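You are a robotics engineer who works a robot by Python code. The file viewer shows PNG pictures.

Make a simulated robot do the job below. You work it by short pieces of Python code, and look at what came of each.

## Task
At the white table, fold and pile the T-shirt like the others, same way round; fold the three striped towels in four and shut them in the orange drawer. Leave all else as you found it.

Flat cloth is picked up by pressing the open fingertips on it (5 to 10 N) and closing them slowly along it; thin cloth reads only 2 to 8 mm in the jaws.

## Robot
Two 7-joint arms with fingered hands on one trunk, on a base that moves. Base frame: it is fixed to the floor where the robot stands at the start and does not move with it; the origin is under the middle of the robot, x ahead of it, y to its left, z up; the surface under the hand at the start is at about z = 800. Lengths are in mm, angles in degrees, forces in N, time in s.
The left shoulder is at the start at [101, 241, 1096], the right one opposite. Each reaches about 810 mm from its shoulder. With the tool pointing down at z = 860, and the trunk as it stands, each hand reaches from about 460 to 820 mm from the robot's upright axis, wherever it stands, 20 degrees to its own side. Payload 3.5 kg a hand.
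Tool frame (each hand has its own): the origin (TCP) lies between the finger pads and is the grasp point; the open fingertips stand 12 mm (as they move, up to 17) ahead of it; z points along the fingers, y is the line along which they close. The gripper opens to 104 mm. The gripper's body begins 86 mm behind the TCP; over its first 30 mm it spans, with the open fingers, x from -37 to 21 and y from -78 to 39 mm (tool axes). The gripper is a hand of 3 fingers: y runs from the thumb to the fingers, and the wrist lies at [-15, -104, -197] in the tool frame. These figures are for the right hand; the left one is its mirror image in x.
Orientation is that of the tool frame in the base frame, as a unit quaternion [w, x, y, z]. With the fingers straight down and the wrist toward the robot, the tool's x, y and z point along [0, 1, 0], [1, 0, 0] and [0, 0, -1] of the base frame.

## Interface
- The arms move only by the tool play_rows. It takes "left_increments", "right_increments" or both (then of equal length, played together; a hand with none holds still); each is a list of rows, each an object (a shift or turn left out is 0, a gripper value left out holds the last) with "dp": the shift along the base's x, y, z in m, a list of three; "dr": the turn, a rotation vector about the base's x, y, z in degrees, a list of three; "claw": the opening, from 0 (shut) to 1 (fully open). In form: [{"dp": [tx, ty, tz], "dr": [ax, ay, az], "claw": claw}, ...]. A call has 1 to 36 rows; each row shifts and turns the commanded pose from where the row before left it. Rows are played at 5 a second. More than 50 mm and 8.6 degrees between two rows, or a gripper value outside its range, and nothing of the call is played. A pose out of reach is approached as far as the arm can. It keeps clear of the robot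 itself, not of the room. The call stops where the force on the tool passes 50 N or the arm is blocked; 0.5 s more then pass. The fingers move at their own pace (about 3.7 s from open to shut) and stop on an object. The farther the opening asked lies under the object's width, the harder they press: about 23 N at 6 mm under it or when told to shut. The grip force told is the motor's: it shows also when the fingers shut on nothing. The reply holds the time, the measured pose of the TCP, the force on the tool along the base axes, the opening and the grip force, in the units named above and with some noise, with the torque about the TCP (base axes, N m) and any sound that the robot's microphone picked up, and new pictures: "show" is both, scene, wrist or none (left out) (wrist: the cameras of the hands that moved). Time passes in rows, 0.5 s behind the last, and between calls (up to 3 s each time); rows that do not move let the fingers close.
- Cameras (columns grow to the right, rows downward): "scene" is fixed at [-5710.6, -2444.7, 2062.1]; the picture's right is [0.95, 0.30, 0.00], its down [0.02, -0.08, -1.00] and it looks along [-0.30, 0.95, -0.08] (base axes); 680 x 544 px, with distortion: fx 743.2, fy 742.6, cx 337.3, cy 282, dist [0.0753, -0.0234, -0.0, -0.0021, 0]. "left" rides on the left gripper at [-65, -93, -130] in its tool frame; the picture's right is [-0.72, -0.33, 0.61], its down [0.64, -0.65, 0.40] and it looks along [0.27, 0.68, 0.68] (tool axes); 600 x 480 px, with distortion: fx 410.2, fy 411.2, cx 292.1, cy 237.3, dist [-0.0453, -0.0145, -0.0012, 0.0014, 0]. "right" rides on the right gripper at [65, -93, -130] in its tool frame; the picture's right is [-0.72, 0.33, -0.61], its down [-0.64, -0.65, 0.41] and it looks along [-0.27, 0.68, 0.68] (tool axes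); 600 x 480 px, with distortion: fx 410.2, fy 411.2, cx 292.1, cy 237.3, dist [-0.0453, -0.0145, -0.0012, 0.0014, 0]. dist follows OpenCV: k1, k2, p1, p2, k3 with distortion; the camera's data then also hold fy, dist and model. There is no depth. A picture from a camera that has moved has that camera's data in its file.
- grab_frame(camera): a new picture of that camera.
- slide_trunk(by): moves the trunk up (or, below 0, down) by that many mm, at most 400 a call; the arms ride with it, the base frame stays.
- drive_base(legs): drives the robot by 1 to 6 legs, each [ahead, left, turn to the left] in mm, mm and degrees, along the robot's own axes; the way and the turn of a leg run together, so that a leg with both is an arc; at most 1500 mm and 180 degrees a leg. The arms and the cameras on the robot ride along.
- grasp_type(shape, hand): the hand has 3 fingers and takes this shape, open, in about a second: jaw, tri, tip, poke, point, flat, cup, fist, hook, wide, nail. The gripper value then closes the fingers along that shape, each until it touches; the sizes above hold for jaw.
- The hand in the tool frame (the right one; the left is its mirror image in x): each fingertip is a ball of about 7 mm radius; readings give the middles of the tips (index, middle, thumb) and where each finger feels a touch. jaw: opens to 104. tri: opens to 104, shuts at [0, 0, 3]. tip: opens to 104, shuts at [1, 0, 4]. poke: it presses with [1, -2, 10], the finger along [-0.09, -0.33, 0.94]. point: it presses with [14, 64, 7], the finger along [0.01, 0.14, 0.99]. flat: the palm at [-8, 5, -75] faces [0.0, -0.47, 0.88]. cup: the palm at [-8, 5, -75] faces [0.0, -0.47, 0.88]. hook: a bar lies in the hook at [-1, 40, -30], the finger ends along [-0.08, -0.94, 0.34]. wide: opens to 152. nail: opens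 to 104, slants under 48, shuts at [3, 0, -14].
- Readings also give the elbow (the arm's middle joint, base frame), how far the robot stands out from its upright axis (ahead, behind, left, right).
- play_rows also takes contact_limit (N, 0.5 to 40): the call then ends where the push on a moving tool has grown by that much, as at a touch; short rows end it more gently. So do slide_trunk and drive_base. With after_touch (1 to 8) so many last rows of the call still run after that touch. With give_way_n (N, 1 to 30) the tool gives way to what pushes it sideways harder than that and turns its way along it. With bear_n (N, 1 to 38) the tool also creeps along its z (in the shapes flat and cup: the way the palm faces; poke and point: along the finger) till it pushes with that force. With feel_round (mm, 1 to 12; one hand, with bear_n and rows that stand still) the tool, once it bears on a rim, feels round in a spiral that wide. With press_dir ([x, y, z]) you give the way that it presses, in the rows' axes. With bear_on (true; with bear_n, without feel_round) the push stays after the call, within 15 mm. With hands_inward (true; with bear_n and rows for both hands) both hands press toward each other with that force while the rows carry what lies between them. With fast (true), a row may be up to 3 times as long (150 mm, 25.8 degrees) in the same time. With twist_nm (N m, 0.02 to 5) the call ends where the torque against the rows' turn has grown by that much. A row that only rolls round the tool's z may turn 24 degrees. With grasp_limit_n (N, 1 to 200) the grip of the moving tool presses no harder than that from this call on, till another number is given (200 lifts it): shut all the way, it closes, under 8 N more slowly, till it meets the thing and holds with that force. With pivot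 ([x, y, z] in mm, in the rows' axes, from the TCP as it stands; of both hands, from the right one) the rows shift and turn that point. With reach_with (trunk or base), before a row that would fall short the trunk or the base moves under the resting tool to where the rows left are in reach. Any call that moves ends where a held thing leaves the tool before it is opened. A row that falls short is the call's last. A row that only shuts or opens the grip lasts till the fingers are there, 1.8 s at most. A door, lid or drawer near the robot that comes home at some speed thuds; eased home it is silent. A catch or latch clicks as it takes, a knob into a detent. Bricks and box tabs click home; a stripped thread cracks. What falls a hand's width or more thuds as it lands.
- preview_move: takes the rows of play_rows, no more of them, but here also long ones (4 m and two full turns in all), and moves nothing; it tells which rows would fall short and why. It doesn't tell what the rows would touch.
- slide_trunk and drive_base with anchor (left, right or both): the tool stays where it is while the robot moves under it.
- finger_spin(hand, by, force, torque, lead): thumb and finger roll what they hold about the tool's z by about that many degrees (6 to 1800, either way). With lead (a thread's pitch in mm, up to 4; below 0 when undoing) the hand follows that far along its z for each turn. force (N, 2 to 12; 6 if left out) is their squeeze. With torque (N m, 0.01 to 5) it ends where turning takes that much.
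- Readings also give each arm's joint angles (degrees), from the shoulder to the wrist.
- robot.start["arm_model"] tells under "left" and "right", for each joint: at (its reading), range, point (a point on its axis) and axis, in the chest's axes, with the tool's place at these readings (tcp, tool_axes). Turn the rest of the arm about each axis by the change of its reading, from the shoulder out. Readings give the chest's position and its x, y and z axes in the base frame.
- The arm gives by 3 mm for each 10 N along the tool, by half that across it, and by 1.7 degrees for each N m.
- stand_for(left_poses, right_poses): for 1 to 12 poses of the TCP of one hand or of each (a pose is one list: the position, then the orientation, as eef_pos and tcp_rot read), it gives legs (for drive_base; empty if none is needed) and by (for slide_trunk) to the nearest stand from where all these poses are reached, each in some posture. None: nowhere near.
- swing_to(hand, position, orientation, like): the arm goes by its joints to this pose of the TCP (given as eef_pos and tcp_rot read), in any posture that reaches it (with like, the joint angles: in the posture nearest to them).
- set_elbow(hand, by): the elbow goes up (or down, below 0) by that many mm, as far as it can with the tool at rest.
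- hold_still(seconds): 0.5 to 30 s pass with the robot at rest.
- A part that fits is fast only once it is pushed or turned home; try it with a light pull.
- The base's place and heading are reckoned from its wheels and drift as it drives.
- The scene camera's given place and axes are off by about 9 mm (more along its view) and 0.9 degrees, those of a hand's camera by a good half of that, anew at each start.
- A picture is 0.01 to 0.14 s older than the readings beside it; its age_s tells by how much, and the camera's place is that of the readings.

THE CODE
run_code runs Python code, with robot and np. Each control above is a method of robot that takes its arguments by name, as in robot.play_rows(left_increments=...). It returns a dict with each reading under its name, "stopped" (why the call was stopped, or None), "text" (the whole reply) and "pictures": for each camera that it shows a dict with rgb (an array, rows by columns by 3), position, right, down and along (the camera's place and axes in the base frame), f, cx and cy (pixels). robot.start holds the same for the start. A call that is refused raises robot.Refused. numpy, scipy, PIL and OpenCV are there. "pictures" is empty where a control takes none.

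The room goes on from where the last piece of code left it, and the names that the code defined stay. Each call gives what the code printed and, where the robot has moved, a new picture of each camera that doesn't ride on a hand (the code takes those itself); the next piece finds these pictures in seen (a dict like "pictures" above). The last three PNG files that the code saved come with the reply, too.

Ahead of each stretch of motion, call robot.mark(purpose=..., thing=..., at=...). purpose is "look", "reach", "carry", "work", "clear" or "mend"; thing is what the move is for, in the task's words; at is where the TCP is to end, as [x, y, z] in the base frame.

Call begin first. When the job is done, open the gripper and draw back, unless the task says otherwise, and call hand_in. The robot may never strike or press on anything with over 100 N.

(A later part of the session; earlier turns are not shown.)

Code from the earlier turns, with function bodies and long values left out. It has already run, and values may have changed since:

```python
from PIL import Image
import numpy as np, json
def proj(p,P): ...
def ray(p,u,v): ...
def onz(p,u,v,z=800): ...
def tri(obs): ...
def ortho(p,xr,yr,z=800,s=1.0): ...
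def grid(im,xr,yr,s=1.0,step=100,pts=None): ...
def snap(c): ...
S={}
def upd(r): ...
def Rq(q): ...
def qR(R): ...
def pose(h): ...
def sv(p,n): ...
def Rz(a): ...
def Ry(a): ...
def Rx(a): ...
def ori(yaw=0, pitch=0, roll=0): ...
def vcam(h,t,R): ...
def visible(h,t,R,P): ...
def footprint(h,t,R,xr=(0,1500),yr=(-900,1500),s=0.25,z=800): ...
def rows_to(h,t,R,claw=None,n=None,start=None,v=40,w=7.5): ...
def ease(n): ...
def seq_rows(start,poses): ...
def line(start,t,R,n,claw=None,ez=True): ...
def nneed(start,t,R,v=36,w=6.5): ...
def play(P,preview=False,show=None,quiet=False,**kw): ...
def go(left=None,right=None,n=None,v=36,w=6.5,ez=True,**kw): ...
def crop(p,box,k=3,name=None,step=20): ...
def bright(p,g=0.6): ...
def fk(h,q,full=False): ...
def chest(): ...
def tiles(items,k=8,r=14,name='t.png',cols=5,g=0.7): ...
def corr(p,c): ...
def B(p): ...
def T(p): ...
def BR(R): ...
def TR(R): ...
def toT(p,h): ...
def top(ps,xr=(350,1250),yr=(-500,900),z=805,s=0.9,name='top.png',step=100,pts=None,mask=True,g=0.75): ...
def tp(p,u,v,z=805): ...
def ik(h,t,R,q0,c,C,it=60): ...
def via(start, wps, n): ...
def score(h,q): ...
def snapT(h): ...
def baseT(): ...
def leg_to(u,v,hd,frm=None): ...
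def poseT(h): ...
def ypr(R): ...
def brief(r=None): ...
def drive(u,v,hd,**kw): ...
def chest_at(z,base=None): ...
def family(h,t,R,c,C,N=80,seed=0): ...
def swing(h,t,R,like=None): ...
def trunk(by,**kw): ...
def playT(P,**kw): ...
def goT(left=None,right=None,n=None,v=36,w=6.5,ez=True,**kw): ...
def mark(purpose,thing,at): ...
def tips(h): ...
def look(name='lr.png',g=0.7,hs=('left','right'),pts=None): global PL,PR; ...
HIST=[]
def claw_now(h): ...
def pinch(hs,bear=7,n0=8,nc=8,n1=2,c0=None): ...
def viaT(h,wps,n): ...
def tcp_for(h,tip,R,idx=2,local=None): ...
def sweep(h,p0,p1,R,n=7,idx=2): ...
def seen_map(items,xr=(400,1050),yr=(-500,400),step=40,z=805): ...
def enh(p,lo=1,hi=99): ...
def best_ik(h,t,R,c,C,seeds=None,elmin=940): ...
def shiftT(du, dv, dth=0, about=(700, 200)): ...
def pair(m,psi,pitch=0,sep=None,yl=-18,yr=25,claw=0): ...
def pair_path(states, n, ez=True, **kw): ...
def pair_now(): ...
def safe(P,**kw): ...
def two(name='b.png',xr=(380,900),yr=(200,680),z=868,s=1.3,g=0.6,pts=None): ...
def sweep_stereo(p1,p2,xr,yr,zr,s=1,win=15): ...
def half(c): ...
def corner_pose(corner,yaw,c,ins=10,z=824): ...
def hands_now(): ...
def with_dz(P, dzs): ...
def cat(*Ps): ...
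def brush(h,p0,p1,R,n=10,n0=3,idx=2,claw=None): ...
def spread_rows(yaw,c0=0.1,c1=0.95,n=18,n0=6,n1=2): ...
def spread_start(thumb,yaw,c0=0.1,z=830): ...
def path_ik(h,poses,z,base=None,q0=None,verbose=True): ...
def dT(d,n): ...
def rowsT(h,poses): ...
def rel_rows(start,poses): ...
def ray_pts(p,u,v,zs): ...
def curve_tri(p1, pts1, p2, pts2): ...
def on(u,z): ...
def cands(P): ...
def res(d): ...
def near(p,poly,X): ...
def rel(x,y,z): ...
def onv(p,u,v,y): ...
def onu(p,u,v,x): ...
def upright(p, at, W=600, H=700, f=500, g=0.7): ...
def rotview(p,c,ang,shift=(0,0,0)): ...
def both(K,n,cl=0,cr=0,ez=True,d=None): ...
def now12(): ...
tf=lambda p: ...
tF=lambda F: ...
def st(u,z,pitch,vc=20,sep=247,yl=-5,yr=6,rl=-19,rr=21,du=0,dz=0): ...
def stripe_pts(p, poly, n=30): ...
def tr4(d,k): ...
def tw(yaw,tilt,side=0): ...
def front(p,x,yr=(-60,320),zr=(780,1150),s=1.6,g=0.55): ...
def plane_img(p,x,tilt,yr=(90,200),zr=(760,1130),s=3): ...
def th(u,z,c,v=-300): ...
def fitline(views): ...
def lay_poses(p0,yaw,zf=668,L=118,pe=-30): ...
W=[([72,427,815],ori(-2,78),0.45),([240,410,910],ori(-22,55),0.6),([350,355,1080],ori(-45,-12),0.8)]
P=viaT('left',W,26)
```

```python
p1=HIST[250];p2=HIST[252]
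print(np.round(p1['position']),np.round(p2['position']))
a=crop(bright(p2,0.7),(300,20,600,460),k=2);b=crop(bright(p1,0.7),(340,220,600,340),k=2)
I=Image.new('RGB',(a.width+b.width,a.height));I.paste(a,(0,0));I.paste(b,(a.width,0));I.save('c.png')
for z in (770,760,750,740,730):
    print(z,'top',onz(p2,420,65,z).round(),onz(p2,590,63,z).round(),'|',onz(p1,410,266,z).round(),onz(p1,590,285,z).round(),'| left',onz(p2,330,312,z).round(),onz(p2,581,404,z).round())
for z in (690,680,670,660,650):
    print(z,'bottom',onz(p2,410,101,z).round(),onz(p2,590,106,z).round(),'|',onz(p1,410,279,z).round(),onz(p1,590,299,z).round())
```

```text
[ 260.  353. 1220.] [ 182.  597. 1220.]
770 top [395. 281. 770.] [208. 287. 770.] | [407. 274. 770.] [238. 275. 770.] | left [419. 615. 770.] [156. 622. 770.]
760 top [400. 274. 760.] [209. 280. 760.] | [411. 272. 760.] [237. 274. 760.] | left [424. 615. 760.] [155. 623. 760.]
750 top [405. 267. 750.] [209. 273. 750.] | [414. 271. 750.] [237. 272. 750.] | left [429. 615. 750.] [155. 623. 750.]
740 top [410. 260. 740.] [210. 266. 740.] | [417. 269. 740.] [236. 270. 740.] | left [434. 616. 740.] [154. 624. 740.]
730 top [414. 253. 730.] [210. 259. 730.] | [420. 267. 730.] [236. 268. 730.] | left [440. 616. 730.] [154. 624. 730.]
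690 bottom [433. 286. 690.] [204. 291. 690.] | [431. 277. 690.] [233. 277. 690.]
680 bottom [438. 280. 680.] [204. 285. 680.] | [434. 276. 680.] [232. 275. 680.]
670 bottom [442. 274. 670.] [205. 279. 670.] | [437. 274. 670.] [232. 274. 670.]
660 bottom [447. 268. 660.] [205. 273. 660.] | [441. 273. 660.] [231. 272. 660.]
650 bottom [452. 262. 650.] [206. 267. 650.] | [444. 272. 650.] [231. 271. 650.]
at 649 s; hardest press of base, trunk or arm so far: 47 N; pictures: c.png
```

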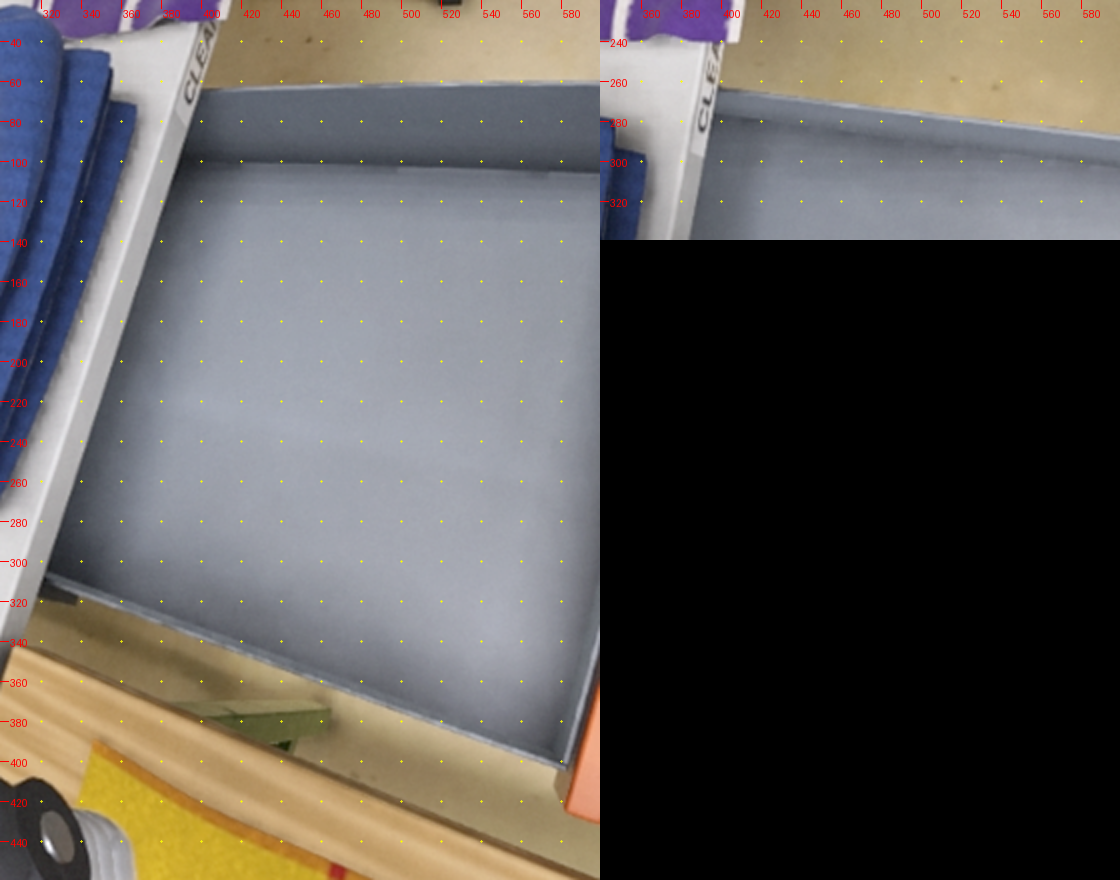

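```python
tl,Rl=poseT('left')
pts=np.array([[160,275,660],[160,430,660],[310,275,660],[310,430,660],[185,356,790],[185,280,760],[185,356,850]])
for pos,o in ((tl,ypr(Rl)),(tl+[-10,0,-30],(-55,-14,0)),(tl+[-20,0,-40],(-60,-10,-8)),(tl+[-30,-10,-40],(-50,-15,-10))):
    print(np.round(pos),o,visible('left',pos,ori(*o),pts),np.round(proj(vcam('left',pos,ori(*o)),pts)).T.tolist())
    path_ik('left',[(pos,ori(*o))],1110)
P=viaT('right',[([260,300,945],ori(3,8),0),([192,356,835],ori(0,3),0)],16)
path_ik('right',[p[:2] for p in P[1::2]],1110)
```

```text
[ 272.  610. 1080.] [-37.6 -11.7   0.1] [False False  True  True False False False] [[634.0, 111.0], [611.0, 231.0], [505.0, 108.0], [479.0, 212.0], [608.0, 116.0], [617.0, 66.0], [614.0, 80.0]]
[ 272.  610. 1080.] [-38. -12.   0.] err 0 [-23. 144.  38.  83. -38.  61. 157.] [ -41.  724. 1299.]
[ 262.  610. 1050.] (-55, -14, 0) [ True  True  True  True  True  True  True] [[524.0, 76.0], [539.0, 187.0], [410.0, 105.0], [415.0, 204.0], [500.0, 79.0], [495.0, 37.0], [493.0, 43.0]]
[ 262.  610. 1050.] [-55. -14.   0.] err 0 [-27. 144.  38.  82. -34.  64. 138.] [ -28.  727. 1286.]
[ 252.  610. 1040.] (-60, -10, -8) [ True  True  True  True  True  True  True] [[483.0, 132.0], [500.0, 233.0], [379.0, 155.0], [383.0, 248.0], [461.0, 129.0], [456.0, 93.0], [455.0, 93.0]]
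[ 252.  610. 1040.] [-60. -10.  -8.] err 0 [-33. 141.  42.  78. -29.  70. 132.] [ -21.  740. 1264.]
[ 242.  600. 1040.] (-50, -15, -10) [ True  True  True  True  True  True  True] [[499.0, 130.0], [493.0, 237.0], [389.0, 133.0], [376.0, 230.0], [477.0, 129.0], [480.0, 87.0], [478.0, 94.0]]
[ 242.  600. 1040.] [-50. -15. -10.] err 0 [-29. 143.  37.  82. -30.  67. 145.] [ -26.  730. 1281.]
[363. 169. 963.] [ 7. 12.  0.] err 0 [ 81.  45. -57. 115.  40. -87.  57.] [ 116. -102. 1034.]
[337. 204. 967.] [ 6. 11.  0.] err 0 [ 82.  39. -59. 118.  39. -95.  63.] [ 131.  -75. 1033.]
[307. 244. 967.] [ 5. 10.  0.] err 0 [  84.   32.  -61.  120.   37. -103.   70.] [ 148.  -39. 1032.]
[276. 282. 957.] [4. 9. 0.] err 0 [  84.   24.  -64.  121.   35. -110.   76.] [ 158.    1. 1026.]
[248. 312. 932.] [2. 7. 0.] err 0 [  86.   19.  -72.  121.   35. -112.   86.] [ 164.   28. 1030.]
[224. 333. 897.] [1. 5. 0.] err 0 [  85.   15.  -79.  120.   35. -112.   93.] [ 163.   48. 1022.]
[205. 347. 862.] [1. 4. 0.] err 0 [  82.   12.  -83.  119.   31. -112.   97.] [ 157.   64. 1002.]
[192. 356. 835.] [0. 3. 0.] err 0 [  79.   10.  -85.  117.   29. -111.  100.] [151.  74. 986.]
at 649 s; hardest press of base, trunk or arm so far: 47 N; pictures: none, as the robot has not moved
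```

```python
mark('carry','pink striped towel',[200,358,860])
Pr=viaT('right',[([240,325,935],ori(2,6),0),([200,358,860],ori(0,2),0)],14)
Pl=line(poseT('left'),[248,604,1043],ori(-53,-14,-8),14,0.8)
r=safe({'right':Pr,'left':Pl})
upd(robot.hold_still(seconds=0.6))
look('lr.png',0.7)
```

```text
left [ 248.1  604.4 1043. ] ypr [-52.9 -14.1  -7.8] F [-0.4  1.   0.6] w 84.4 gf 0.0 q [-31, 143, 42, 80, -32, 69, 143] elb [ -24.  734. 1273.]
right [199.4 358.2 860.4] ypr [ 0.2  1.9 -0.2] F [-0.5  0.4  0.3] w 0.0 gf 23.0 q [95, 11, -94, 116, 45, -103, 109] elb [ 171.   76. 1066.]
t 652.3 base [-257.2  291.     7.1] trunk [-204.0, 550.0] chest [-179.1  302.7 1109.7] tilt 12.6 out [600.0, 240.0, 480.0, 330.0]
   left joints allow a turn about the tool's z of [30.0, -20.0]
   right joints allow a turn about the tool's z of [70.0, -250.0]
   hardest press of base, trunk or arm so far 47 N
   stops so far 2
at 653 s; hardest press of base, trunk or arm so far: 47 N; pictures: scene, lr.png
```

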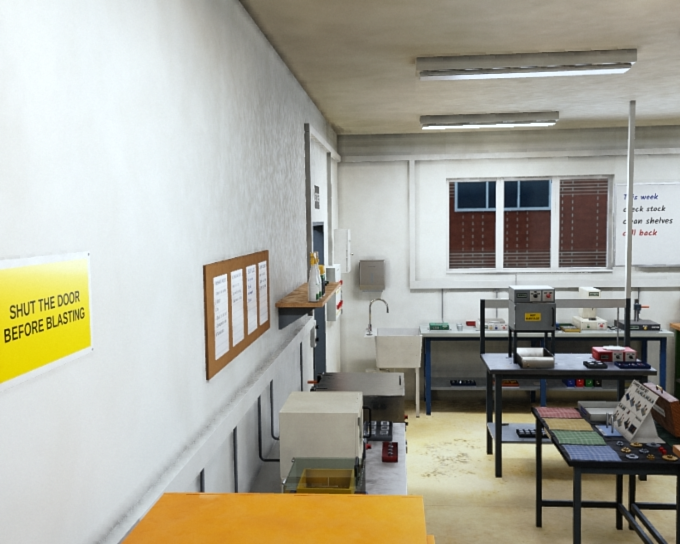

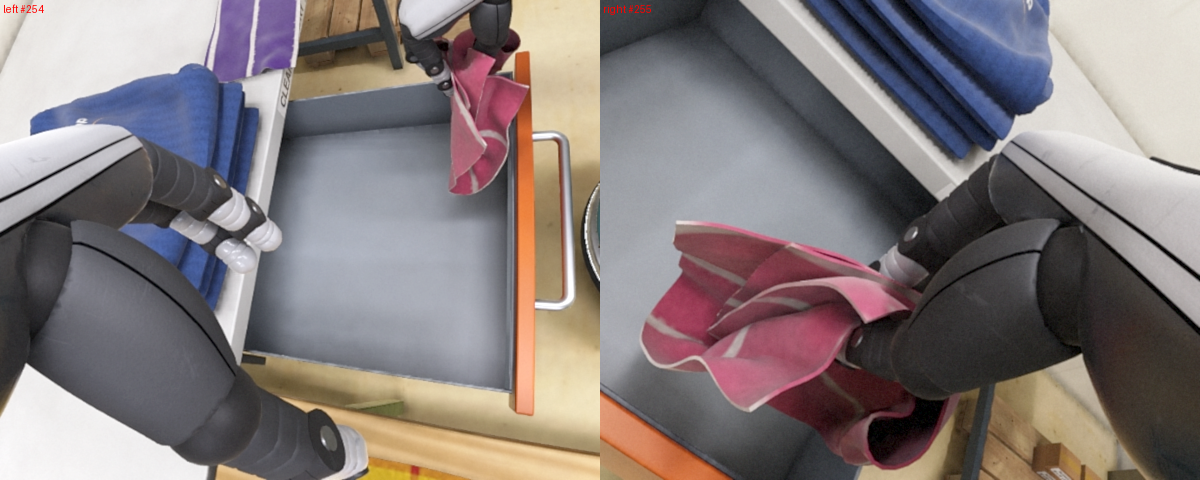

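```python
a=crop(bright(PL,0.7),(400,10,580,220),k=3);b=crop(bright(PR,0.7),(20,200,380,480),k=2)
I=Image.new('RGB',(a.width+b.width,max(a.height,b.height)));I.paste(a,(0,0));I.paste(b,(a.width,0));I.save('c.png')
print(tri([(PL,528,87),(PR,150,409)]))
print(tri([(PL,472,193),(PR,42,345)]))
print('far-left floor corner',[onz(PR,103,22,z).round() for z in (650,660,670)])
print('right floor line',[onz(PL,u,v,660).round() for u,v in((290,138),(440,124))],'top',[onz(PL,u,v,750).round() for u,v in((290,102),(430,84),(512,73),(512,390),(250,352))])
for z in (740,780,820): print(z,onz(PR,290,467,z).round(),onz(PR,355,405,z).round(),onz(PL,515,35,z).round(),onz(PL,465,32,z).round())
```

```text
(array([142.9, 387.9, 874.7]), [array([1.3, 1.1]), array([ 5. , -1.6])])
(array([186.1, 418.9, 733.4]), [array([4.7, 2.6]), array([10.8, -4.5])])
far-left floor corner [array([526., 615., 650.]), array([514., 609., 660.]), array([502., 603., 670.])]
right floor line [array([474., 268., 660.]), array([235., 274., 660.])] top [array([433., 267., 750.]), array([238., 273., 750.]), array([146., 274., 750.]), array([154., 621., 750.]), array([435., 617., 750.])]
740 [201. 244. 740.] [274. 199. 740.] [140. 210. 740.] [197. 192. 740.]
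780 [186. 272. 780.] [247. 234. 780.] [143. 246. 780.] [196. 229. 780.]
820 [171. 300. 820.] [220. 270. 820.] [146. 282. 820.] [194. 267. 820.]
at 653 s; hardest press of base, trunk or arm so far: 47 N; pictures: c.png
```

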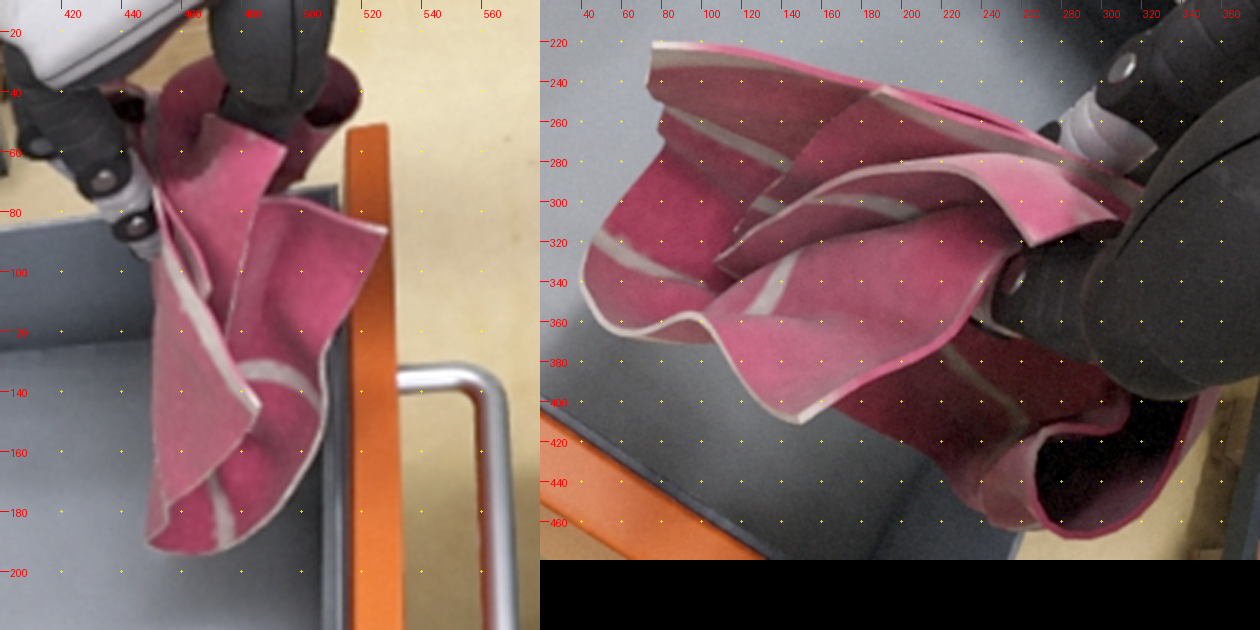

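```python
mark('carry','pink striped towel',[320,382,692])
W=[([202,380,820],ori(0,1),0),([212,382,778],ori(0,-2),0),([262,382,746],ori(0,-14),0),([299,382,713],ori(0,-24),0),([320,382,692],ori(0,-30),0)]
P=viaT('right',W,22)
path_ik('right',[p[:2] for p in P[3::3]],1110)
r=safe({'right':P})
look('lr.png',0.7)
```

```text
[201. 376. 832.] [ 0.  1. -0.] err 0 [  93.    7.  -96.  111.   42. -100.  109.] [ 169.   92. 1050.]
[205. 383. 798.] [ 0. -1.  0.] err 0 [ 89.   6. -99. 106.  40. -96. 109.] [ 165.   97. 1033.]
[223. 382. 766.] [ 0. -5.  0.] err 0 [ 87.   7. -99.  98.  42. -89. 103.] [ 162.   92. 1020.]
[257. 382. 749.] [  0. -13.   0.] err 0 [ 86.   7. -97.  85.  50. -80.  92.] [ 161.   95. 1018.]
[285. 382. 728.] [  0. -20.   0.] err 0 [ 85.   3. -95.  69.  58. -75.  79.] [ 156.  112. 1011.]
[305. 382. 707.] [  0. -26.   0.] err 0 [ 83.  -3. -92.  50.  65. -71.  65.] [ 147.  142. 1003.]
[320. 382. 692.] [  0. -30.   0.] err 0 [ 81. -13. -90.  25.  71. -69.  49.] [ 127.  192. 1001.]
left [ 248.1  604.3 1043.1] ypr [-52.9 -14.1  -7.8] F [-0.4  0.5  0.2] w 84.4 gf 0.0 q [-31, 143, 41, 80, -32, 69, 143] elb [ -24.  734. 1273.]
right [319.8 382.7 692.5] ypr [  0.1 -29.9   0.4] F [-0.5  0.3  0.2] w 0.0 gf 22.6 q [81, -12, -88, 25, 69, -69, 48] elb [ 125.  193. 1000.]
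t 658.3 base [-257.2  291.     7.1] trunk [-204.0, 550.0] chest [-179.1  302.7 1109.7] tilt 12.6 out [660.0, 240.0, 480.0, 300.0]
   right joints allow a turn about the tool's z of [0.0, -40.0]
   hardest press of base, trunk or arm so far 47 N
   stops so far 2
at 659 s; hardest press of base, trunk or arm so far: 47 N; pictures: scene, lr.png
```

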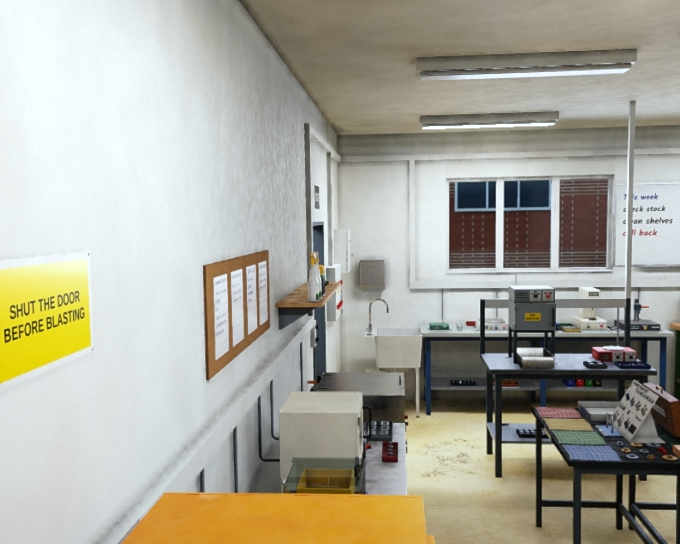

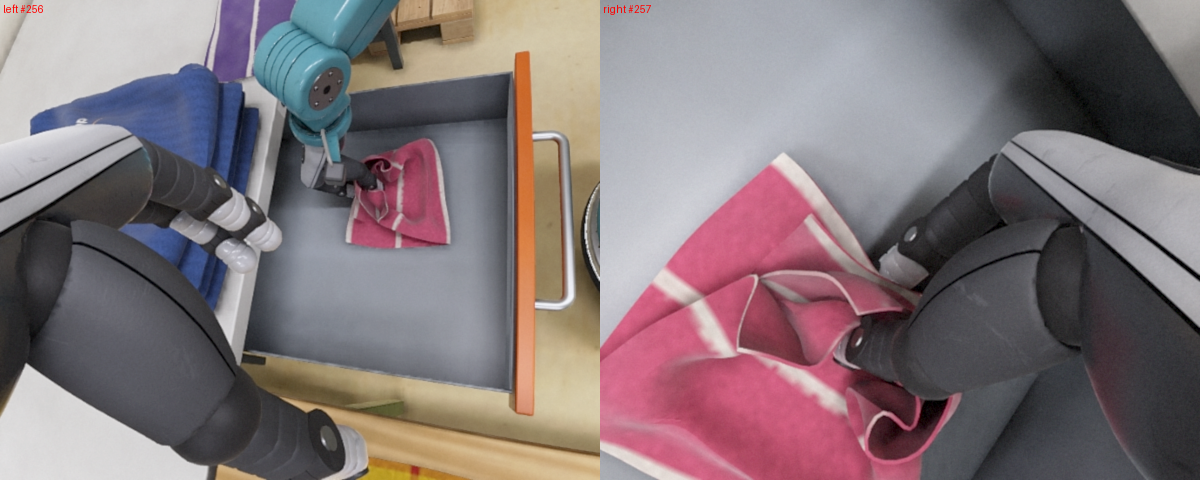

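```python
a=crop(bright(PL,0.7),(290,110,470,270),k=4,step=0)
b=Image.fromarray(np.array(top([PR],xr=(180,420),yr=(260,500),z=668,s=2.6,name=None,step=20,mask=False)))
I=Image.new('RGB',(a.width+b.width,max(a.height,b.height)));I.paste(a,(0,0));I.paste(b,(a.width,0));I.save('c.png')
print(tri([(PL,346,242),(PR,183,153)]))
print(tri([(PL,378,219),(PR,139,349)]))
print(onz(PL,449,243,663).round(),onz(PL,430,139,663).round())
```

```text
(array([353.2, 454.7, 676. ]), [array([0.1, 0. ]), array([ 0.2, -0.4])])
(array([293.3, 433.9, 730.7]), [array([ 3.5, -7. ]), array([-14.1, -31.2])])
[220. 452. 663.] [248. 298. 663.]
at 659 s; hardest press of base, trunk or arm so far: 47 N; pictures: c.png
```

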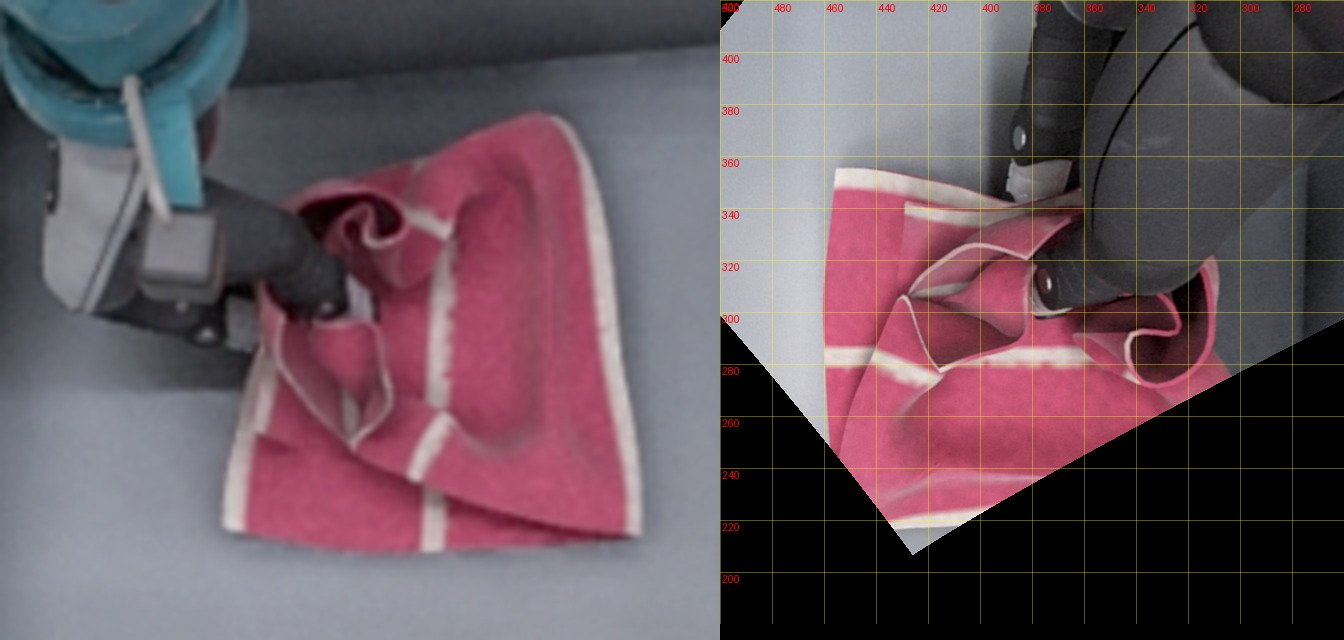

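```python
mark('clear','pink striped towel',[345,382,765])
r=upd(robot.play_rows(right_increments=[dict(claw=0.24)]))
W=[([343,382,694],ori(0,-20),0.24),([367,382,702],ori(0,-5),0.24),([368,382,730],ori(0,0),0.24),([345,382,770],ori(0,-4),0.5)]
P=viaT('right',W,16)
r=safe({'right':P})
look('lr.png',0.7)
a=crop(bright(PL,0.7),(290,110,470,270),k=4,step=0);a.save('c.png')
```

```text
left [ 248.6  604.4 1043.2] ypr [-52.9 -14.1  -7.8] F [-0.2  0.2  0.7] w 84.4 gf 0.1 q [-31, 143, 42, 80, -32, 69, 143] elb [ -24.  734. 1273.]
right [345.3 382.  769.4] ypr [-0.1 -4.1 -0. ] F [-0.3  0.7  0.1] w 52.1 gf 0.1 q [85, 4, -90, 71, 41, -76, 81] elb [ 157.  109. 1015.]
t 663.6 base [-257.2  291.     7.1] trunk [-204.0, 550.0] chest [-179.   302.6 1109.7] tilt 12.6 out [680.0, 240.0, 480.0, 300.0]
   right joints allow a turn about the tool's z of [50.0, -100.0]
   hardest press of base, trunk or arm so far 47 N
   stops so far 2
at 664 s; hardest press of base, trunk or arm so far: 47 N; pictures: scene, lr.png, c.png
```

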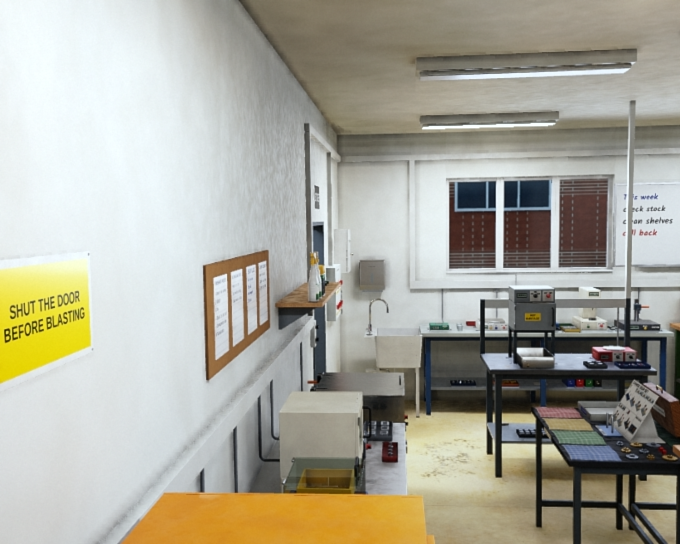

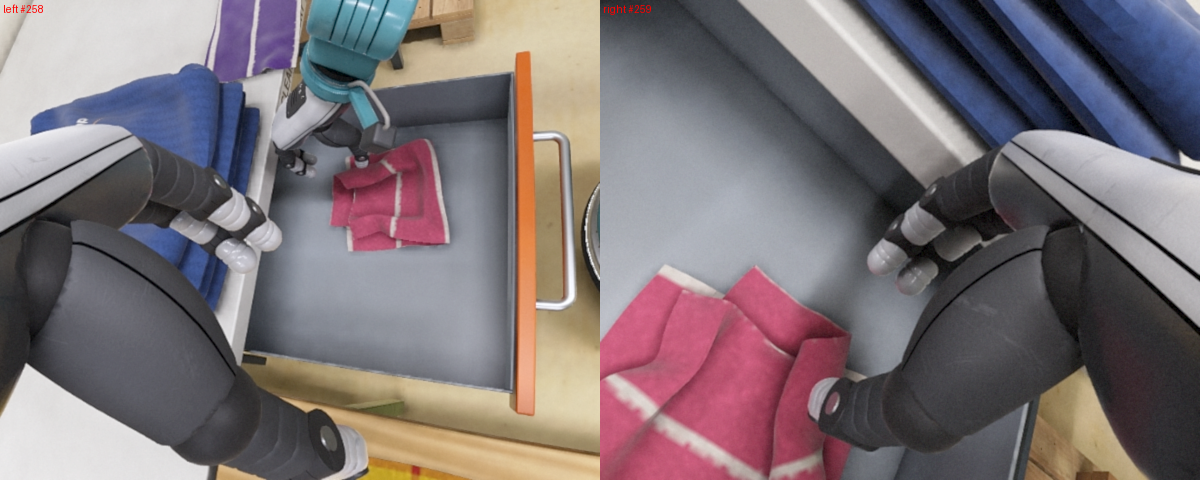

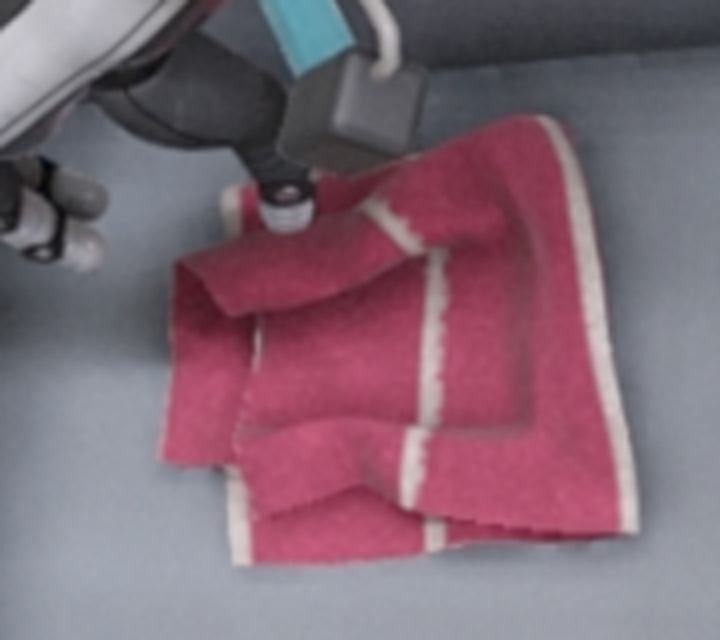

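```python
two('b.png',xr=(190,420),yr=(270,490),z=672,s=2.8,g=0.7)
a=crop(bright(PL,0.7),(320,125,460,265),k=5,step=10);b=crop(bright(PR,0.7),(0,240,280,480),k=2.5)
I=Image.new('RGB',(a.width+b.width,max(a.height,b.height)));I.paste(a,(0,0));I.paste(b,(a.width,0));I.save('c.png')
for nm,l,r_ in (('bottom corner L',(349,251),(64,265)),('2nd corner',(331,225),(156,266)),('roll end',(334,175),(250,336)),('roll tip',(348,189),(203,340)),('roll stripe',(395,172),(170,473)),('top corner',(352,239),(80,290))):
    print(nm,tri([(PL,*l),(PR,*r_)]))
```

```text
bottom corner L (array([350.8, 465.1, 666.4]), [array([0.7, 0.1]), array([ 1.2, -1.3])])
2nd corner (array([383.9, 425.2, 664.6]), [array([-0.4, -0.2]), array([-0.8,  0.5])])
roll end (array([386.1, 346.2, 666. ]), [array([0.3, 0.3]), array([ 0.8, -0.3])])
roll tip (array([355.4, 379.8, 686.4]), [array([-0.1, -0. ]), array([-0.3,  0.2])])
roll stripe (array([289.2, 361.1, 691.7]), [array([ 0.1, -0.1]), array([-0.1, -0.4])])
top corner (array([344.5, 449.7, 672.6]), [array([1.8, 0.1]), array([ 3. , -3.6])])
at 664 s; hardest press of base, trunk or arm so far: 47 N; pictures: b.png, c.png
```

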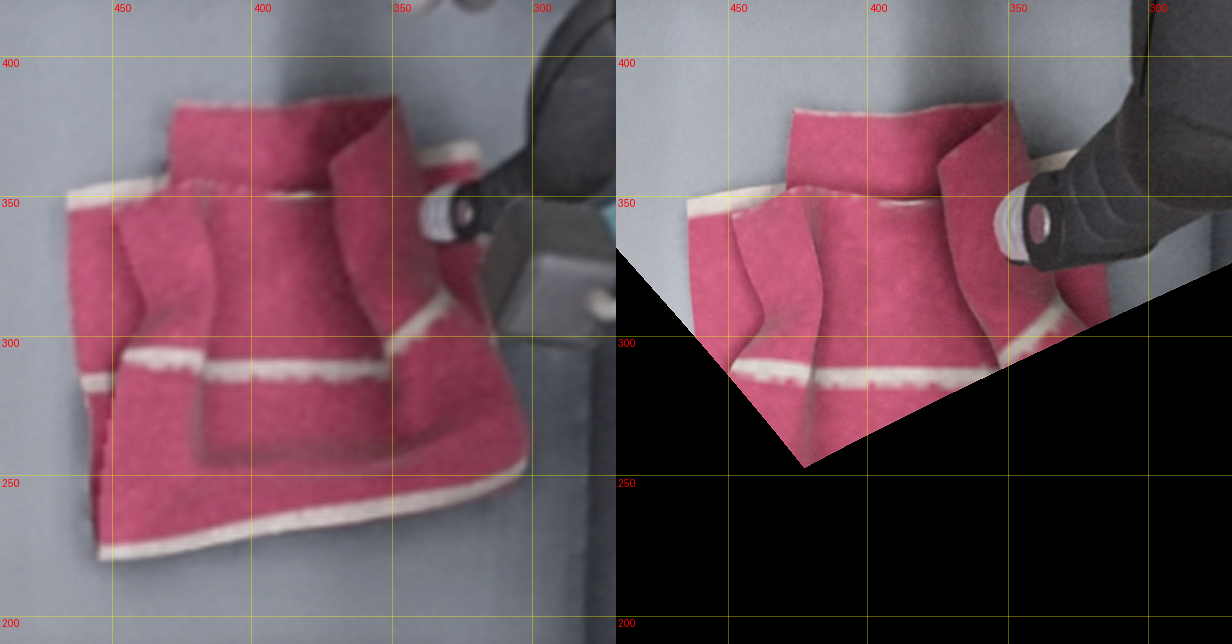

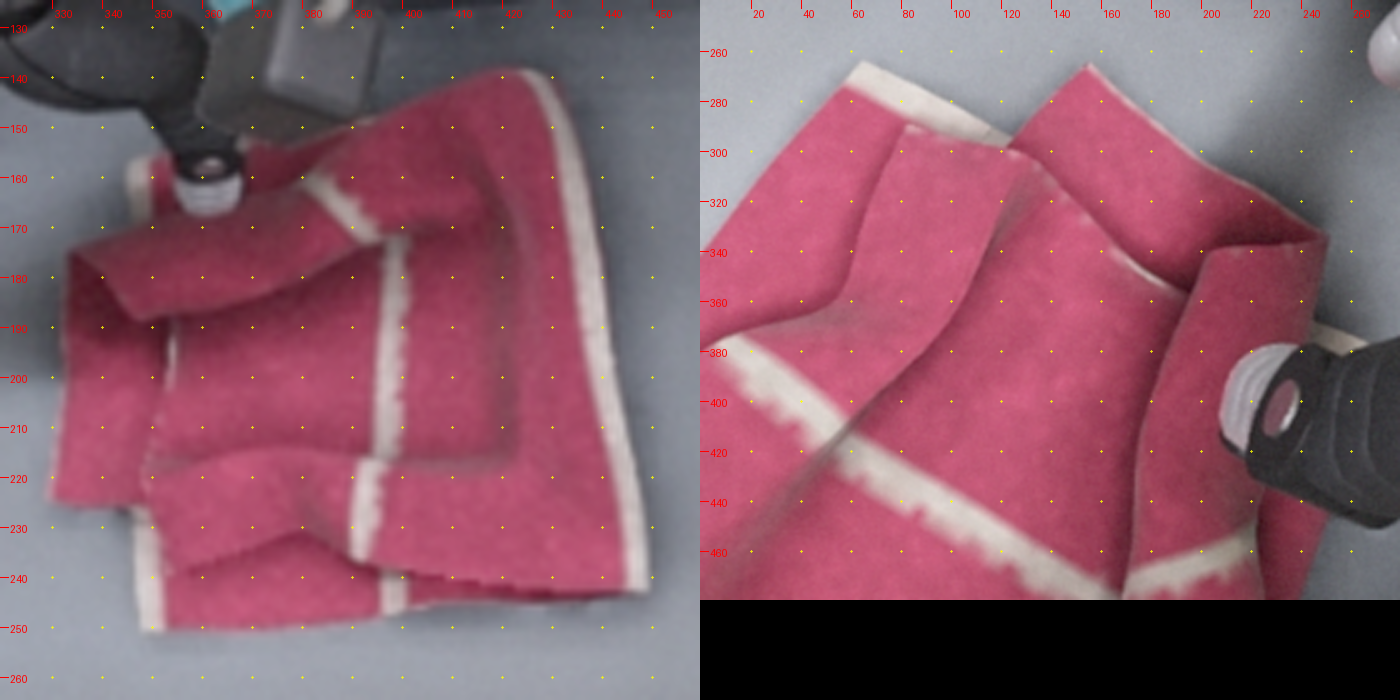

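```python
print(np.array(S['right_fingertips']),S['right_gripper_width'],np.array(S['left_fingertips']))
for yaw in (90,70):
    path_ik('right',[([340,390,760],ori(yaw/2,0)),([335,400,720],ori(yaw,0)),([335,400,686],ori(yaw,0)),([335,370,686],ori(yaw,0))],1110)
```

```text
[[  5.3  33.5   3.9]
 [-11.   34.1   4.1]
 [ -0.2 -33.9   2.9]] 52.1 [[ -5.3  48.9   4.1]
 [ 10.9  48.3   3.7]
 [ -0.2 -50.8   2.7]]
[340 390 760] [45. -0.  0.] err 0 [ 87.  14. -95.  76.  55. -46.  37.] [ 163.   58. 1021.]
[335 400 720] [90. -0.  0.] err 0 [ 81.   2. -87.  42. 105. -50. -57.] [150. 115. 996.]
[335 400 686] [90. -0.  0.] err 0 [ 77.  -3. -85.  30. 107. -50. -66.] [138. 141. 981.]
[335 370 686] [90. -0.  0.] err 0 [ 77.   5. -86.  41. 106. -49. -63.] [145. 100. 978.]
[340 390 760] [35. -0.  0.] err 0 [ 86.  12. -94.  78.  47. -53.  51.] [ 162.   63. 1016.]
[335 400 720] [70. -0.  0.] err 0 [ 84.   9. -97.  59.  89. -36. -16.] [ 158.   82. 1007.]
[335 400 686] [70. -0.  0.] err 0 [ 80.   6. -97.  53.  91. -34. -22.] [149.  94. 986.]
[335 370 686] [70. -0.  0.] err 0 [ 80.  12. -97.  59.  90. -34. -21.] [152.  64. 989.]
at 664 s; hardest press of base, trunk or arm so far: 47 N; pictures: none, as the robot has not moved
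```

```python
print([onz(PR,u,v,770).round() for u,v in((160,12),(300,165))],[onz(PR,u,v,801).round() for u,v in((200,3),(360,160))])
print([onz(PL,u,v,770).round() for u,v in((262,255),(245,345),(283,130))],[onz(PL,u,v,801).round() for u,v in((249,270),(235,335))])
R=ori(70,-8)
path_ik('right',[([340,392,745],ori(35,-6)),([350,400,705],R),([362,401,682],R),([345,378,684],R)],1110)
box=np.array([[x,y,z] for x in(-37,21) for y in(-78,39) for z in(-86,-116)])
print((R.apply(box)+[362,401,676]).round())
```

```text
[array([437., 507., 770.]), array([428., 408., 770.])] [array([421., 489., 801.]), array([424., 393., 801.])]
[array([428., 502., 770.]), array([432., 610., 770.]), array([426., 326., 770.])] [array([424., 528., 801.]), array([428., 602., 801.])]
[340 392 745] [35. -6.  0.] err 0 [ 85.   8. -93.  69.  54. -55.  43.] [ 160.   86. 1012.]
[350 400 705] [70. -8.  0.] err 0 [ 81.  -2. -89.  39.  87. -48. -26.] [145. 137. 996.]
[362 401 682] [70. -8.  0.] err 1 [ 79. -15. -83.  11.  94. -48. -47.] [120. 199. 995.]
[345 378 684] [70. -8.  0.] err 0 [ 79.   2. -89.  44.  86. -46. -26.] [145. 115. 984.]
[[374. 327. 772.]
 [376. 331. 802.]
 [414. 436. 756.]
 [415. 440. 785.]
 [320. 347. 772.]
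 [321. 351. 802.]
 [360. 456. 756.]
 [361. 460. 785.]]
at 664 s; hardest press of base, trunk or arm so far: 47 N; pictures: none, as the robot has not moved
```

```python
mark('reach','pink striped towel',[356,401,690])
R=ori(70,-8)
P=viaT('right',[([340,392,758],ori(35,-6),0.05),([356,401,741],R,0.05)],13)
r=safe({'right':P})
r=trunk(-50)
look('lr.png',0.7);print(tips('right'))
```

```text
left [ 248.7  604.3 1043.3] ypr [-52.9 -14.1  -7.8] F [-0.4  0.2  0.7] w 84.4 gf 0.1 q [-31, 143, 42, 80, -32, 69, 143] elb [ -24.  733. 1273.]
right [355.9 400.5 741.4] ypr [70.2 -7.8 -0.1] F [-0.4 -0.   0.3] w 4.2 gf 0.0 q [83, 0, -83, 43, 83, -53, -24] elb [ 150.  129. 1007.]
t 666.6 base [-257.2  291.     7.1] trunk [-204.0, 550.0] chest [-179.1  302.6 1110. ] tilt 12.5 out [670.0, 240.0, 480.0, 290.0]
   right joints allow a turn about the tool's z of [90.0, -10.0]
   hardest press of base, trunk or arm so far 47 N
   stops so far 2
left [247.7 604.2 994.7] ypr [-52.8 -14.   -7.7] F [-0.4  0.5  0.7] w 84.4 gf 0.0 q [-19, 147, 28, 86, -22, 63, 137] elb [ -23.  721. 1254.]
right [355.3 400.7 692.1] ypr [70.1 -8.1 -0.3] F [ 0.   0.2 -0.3] w 4.2 gf 0.0 q [72, -1, -53, 54, 52, -68, -24] elb [143. 130. 902.]
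t 667.9 base [-257.3  290.9    7.1] trunk [-154.0, 600.0] chest [-160.3  305.  1061.3] tilt 15.7 out [670.0, 240.0, 470.0, 300.0]
   hardest press of base, trunk or arm so far 47 N
   stops so far 2
[[353.1 410.9 685.7]
 [368.3 405.1 687. ]
 [352.  389.4 690.6]]
at 668 s; hardest press of base, trunk or arm so far: 47 N; pictures: scene, lr.png
```

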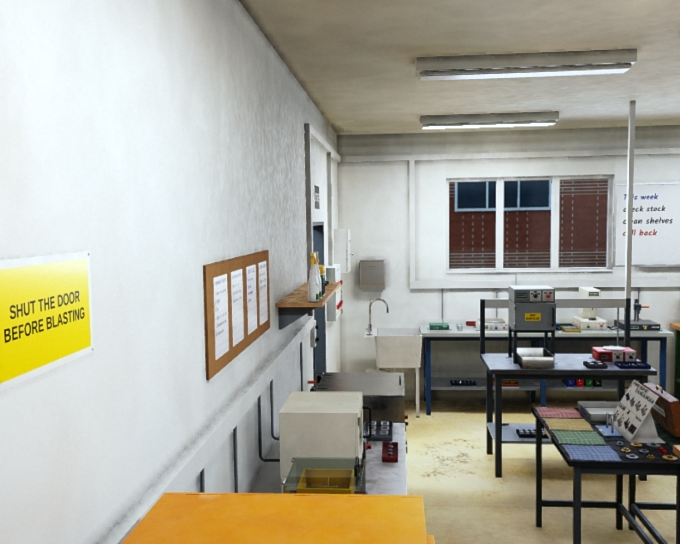

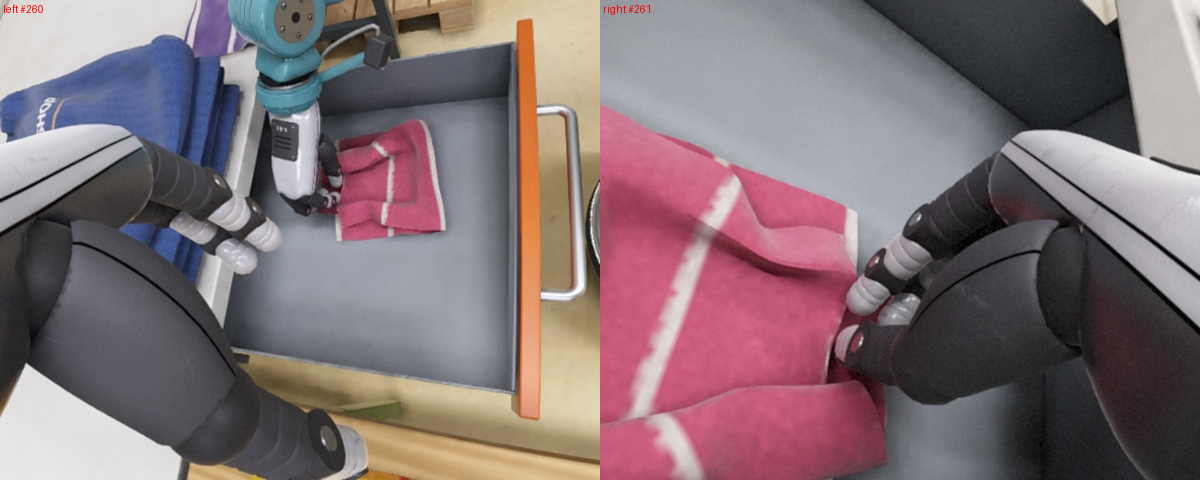

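```python
mark('work','pink striped towel',[349,378,682])
R=ori(70,-8)
r=playT({'right':line(poseT('right'),[364,401,680],R,2,0.05)},quiet=True)
yv=R.apply([0,1,0]);n=16;d=-44.2*yv+[0,18,0]
rows=[{}]*6+[dict(dp=q['dp'],claw=0.05+0.85*(i+1)/n) for i,q in enumerate(dT(d,n))]+[{}]*2
r=upd(robot.play_rows(right_increments=rows,bear_n=3));brief(r);print(tips('right'))
look('lr.png',0.7)
```

```text
left [248.3 604.1 993.6] ypr [-52.8 -14.1  -7.8] F [-0.2  0.7  0.4] w 84.4 gf 0.1 q [-19, 147, 28, 86, -22, 63, 137] elb [ -23.  721. 1254.]
right [349.4 378.1 681.8] ypr [70.1 -7.6 -0. ] F [-0.   0.8  2.5] w 93.2 gf 0.1 q [68, 4, -52, 61, 52, -68, -23] elb [138. 104. 886.]
t 674.0 base [-257.2  291.     7.1] trunk [-154.0, 600.0] chest [-159.8  305.1 1061. ] tilt 15.8 out [670.0, 240.0, 470.0, 320.0]
   left_mean force [-0.53, 0.49, 0.47]
   right_mean force [-0.14, 0.12, 2.08]
   right joints allow a turn about the tool's z of [110.0, -30.0]
   hardest press of base, trunk or arm so far 47 N
   stops so far 2
[[363.2 432.4 671.5]
 [379.4 426.  670.1]
 [330.3 327.4 686.1]]
at 674 s; hardest press of base, trunk or arm so far: 47 N; pictures: scene, lr.png
```

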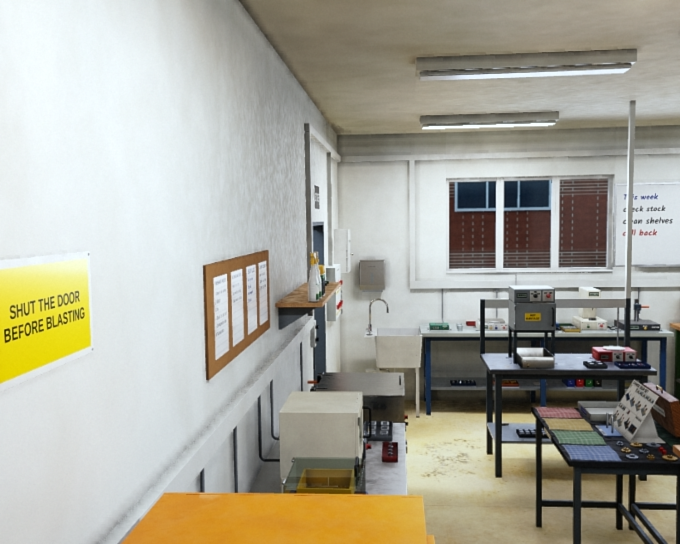

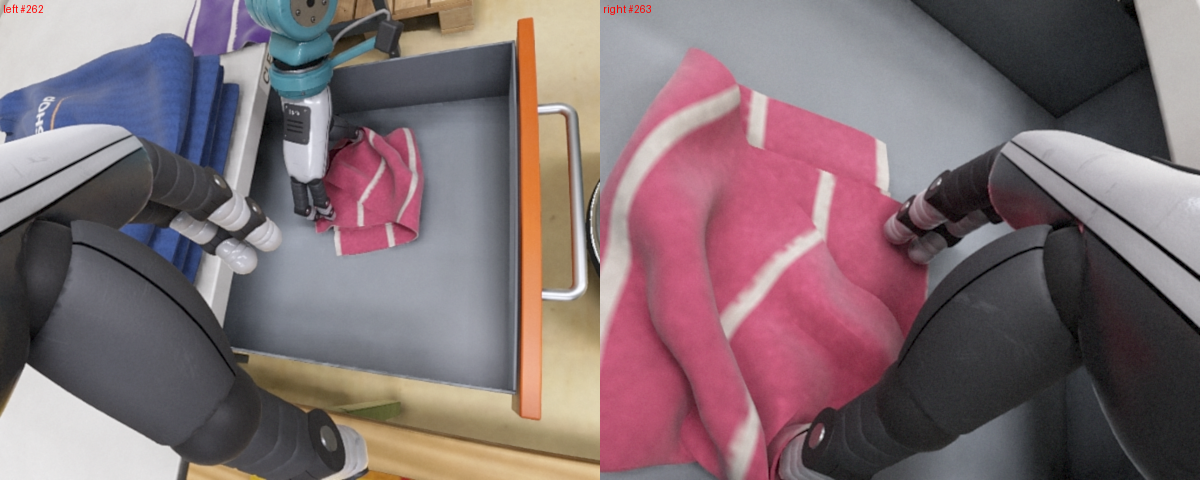

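```python
a=crop(bright(PL,0.7),(290,110,440,270),k=4.5 and 4,step=10);b=crop(bright(PR,0.7),(0,30,360,480),k=1.5)
I=Image.new('RGB',(a.width+b.width,max(a.height,b.height)));I.paste(a,(0,0));I.paste(b,(a.width,0));I.save('c.png')
two('b.png',xr=(190,420),yr=(270,490),z=672,s=2.8,g=0.7)
```

```text
at 674 s; hardest press of base, trunk or arm so far: 47 N; pictures: c.png, b.png
```

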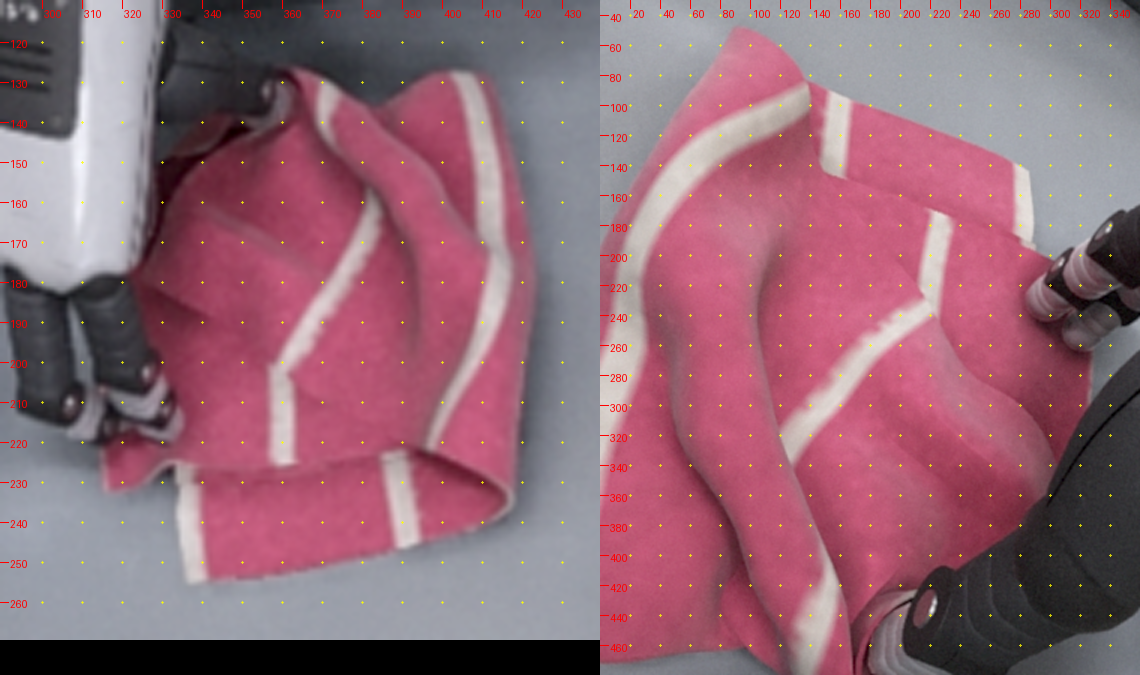

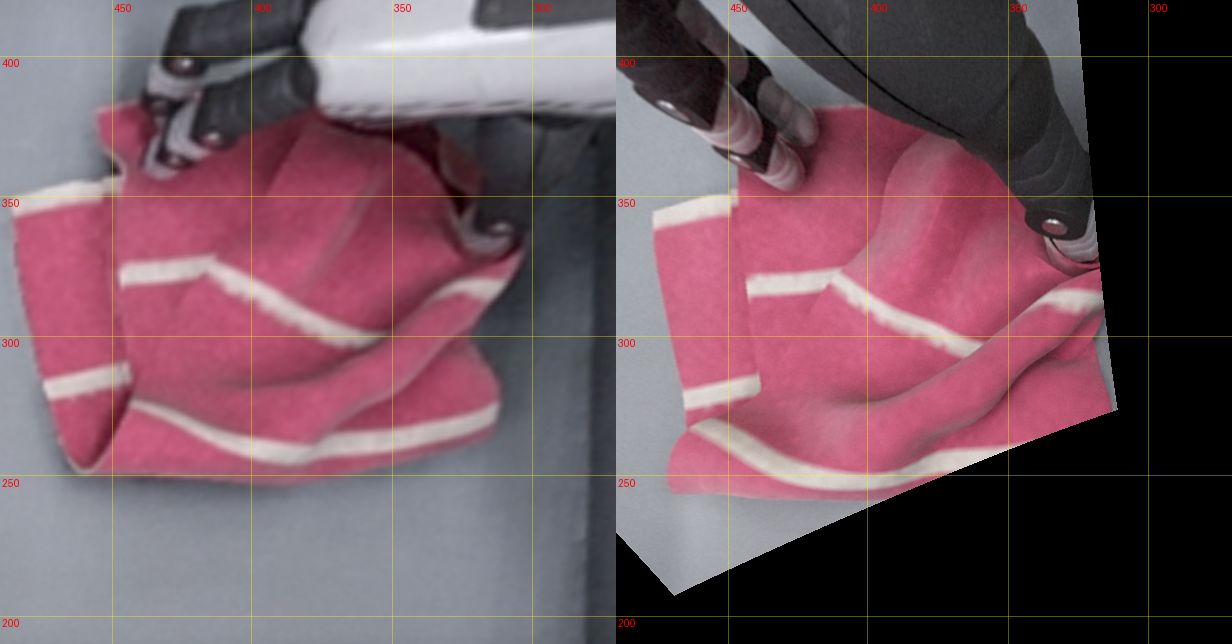

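```python
mark('mend','pink striped towel',[345,385,770])
W=[([358,382,690],ori(76,-9),0.8),([360,384,715],ori(78,-9),0.7),([345,385,770],ori(70,-8),0.6)]
r=safe({'right':viaT('right',W,10)})
look('lr.png',0.7)
two('b.png',xr=(190,420),yr=(270,510),z=672,s=2.6,g=0.7)
```

```text
left [248.5 604.2 993.4] ypr [-52.8 -14.1  -7.8] F [-0.8  0.5  0.3] w 84.4 gf 0.2 q [-19, 147, 28, 86, -22, 63, 137] elb [ -23.  721. 1254.]
right [344.5 384.7 769.2] ypr [70.  -8.6  0.2] F [ 0.2  0.5 -0.3] w 61.9 gf 0.0 q [75, 4, -50, 69, 54, -80, -16] elb [157. 103. 915.]
t 676.9 base [-257.2  291.     7.1] trunk [-154.0, 600.0] chest [-159.5  305.2 1061. ] tilt 15.8 out [660.0, 240.0, 470.0, 320.0]
   right joints allow a turn about the tool's z of [110.0, -40.0]
   hardest press of base, trunk or arm so far 47 N
   stops so far 2
at 677 s; hardest press of base, trunk or arm so far: 47 N; pictures: scene, lr.png, b.png
```

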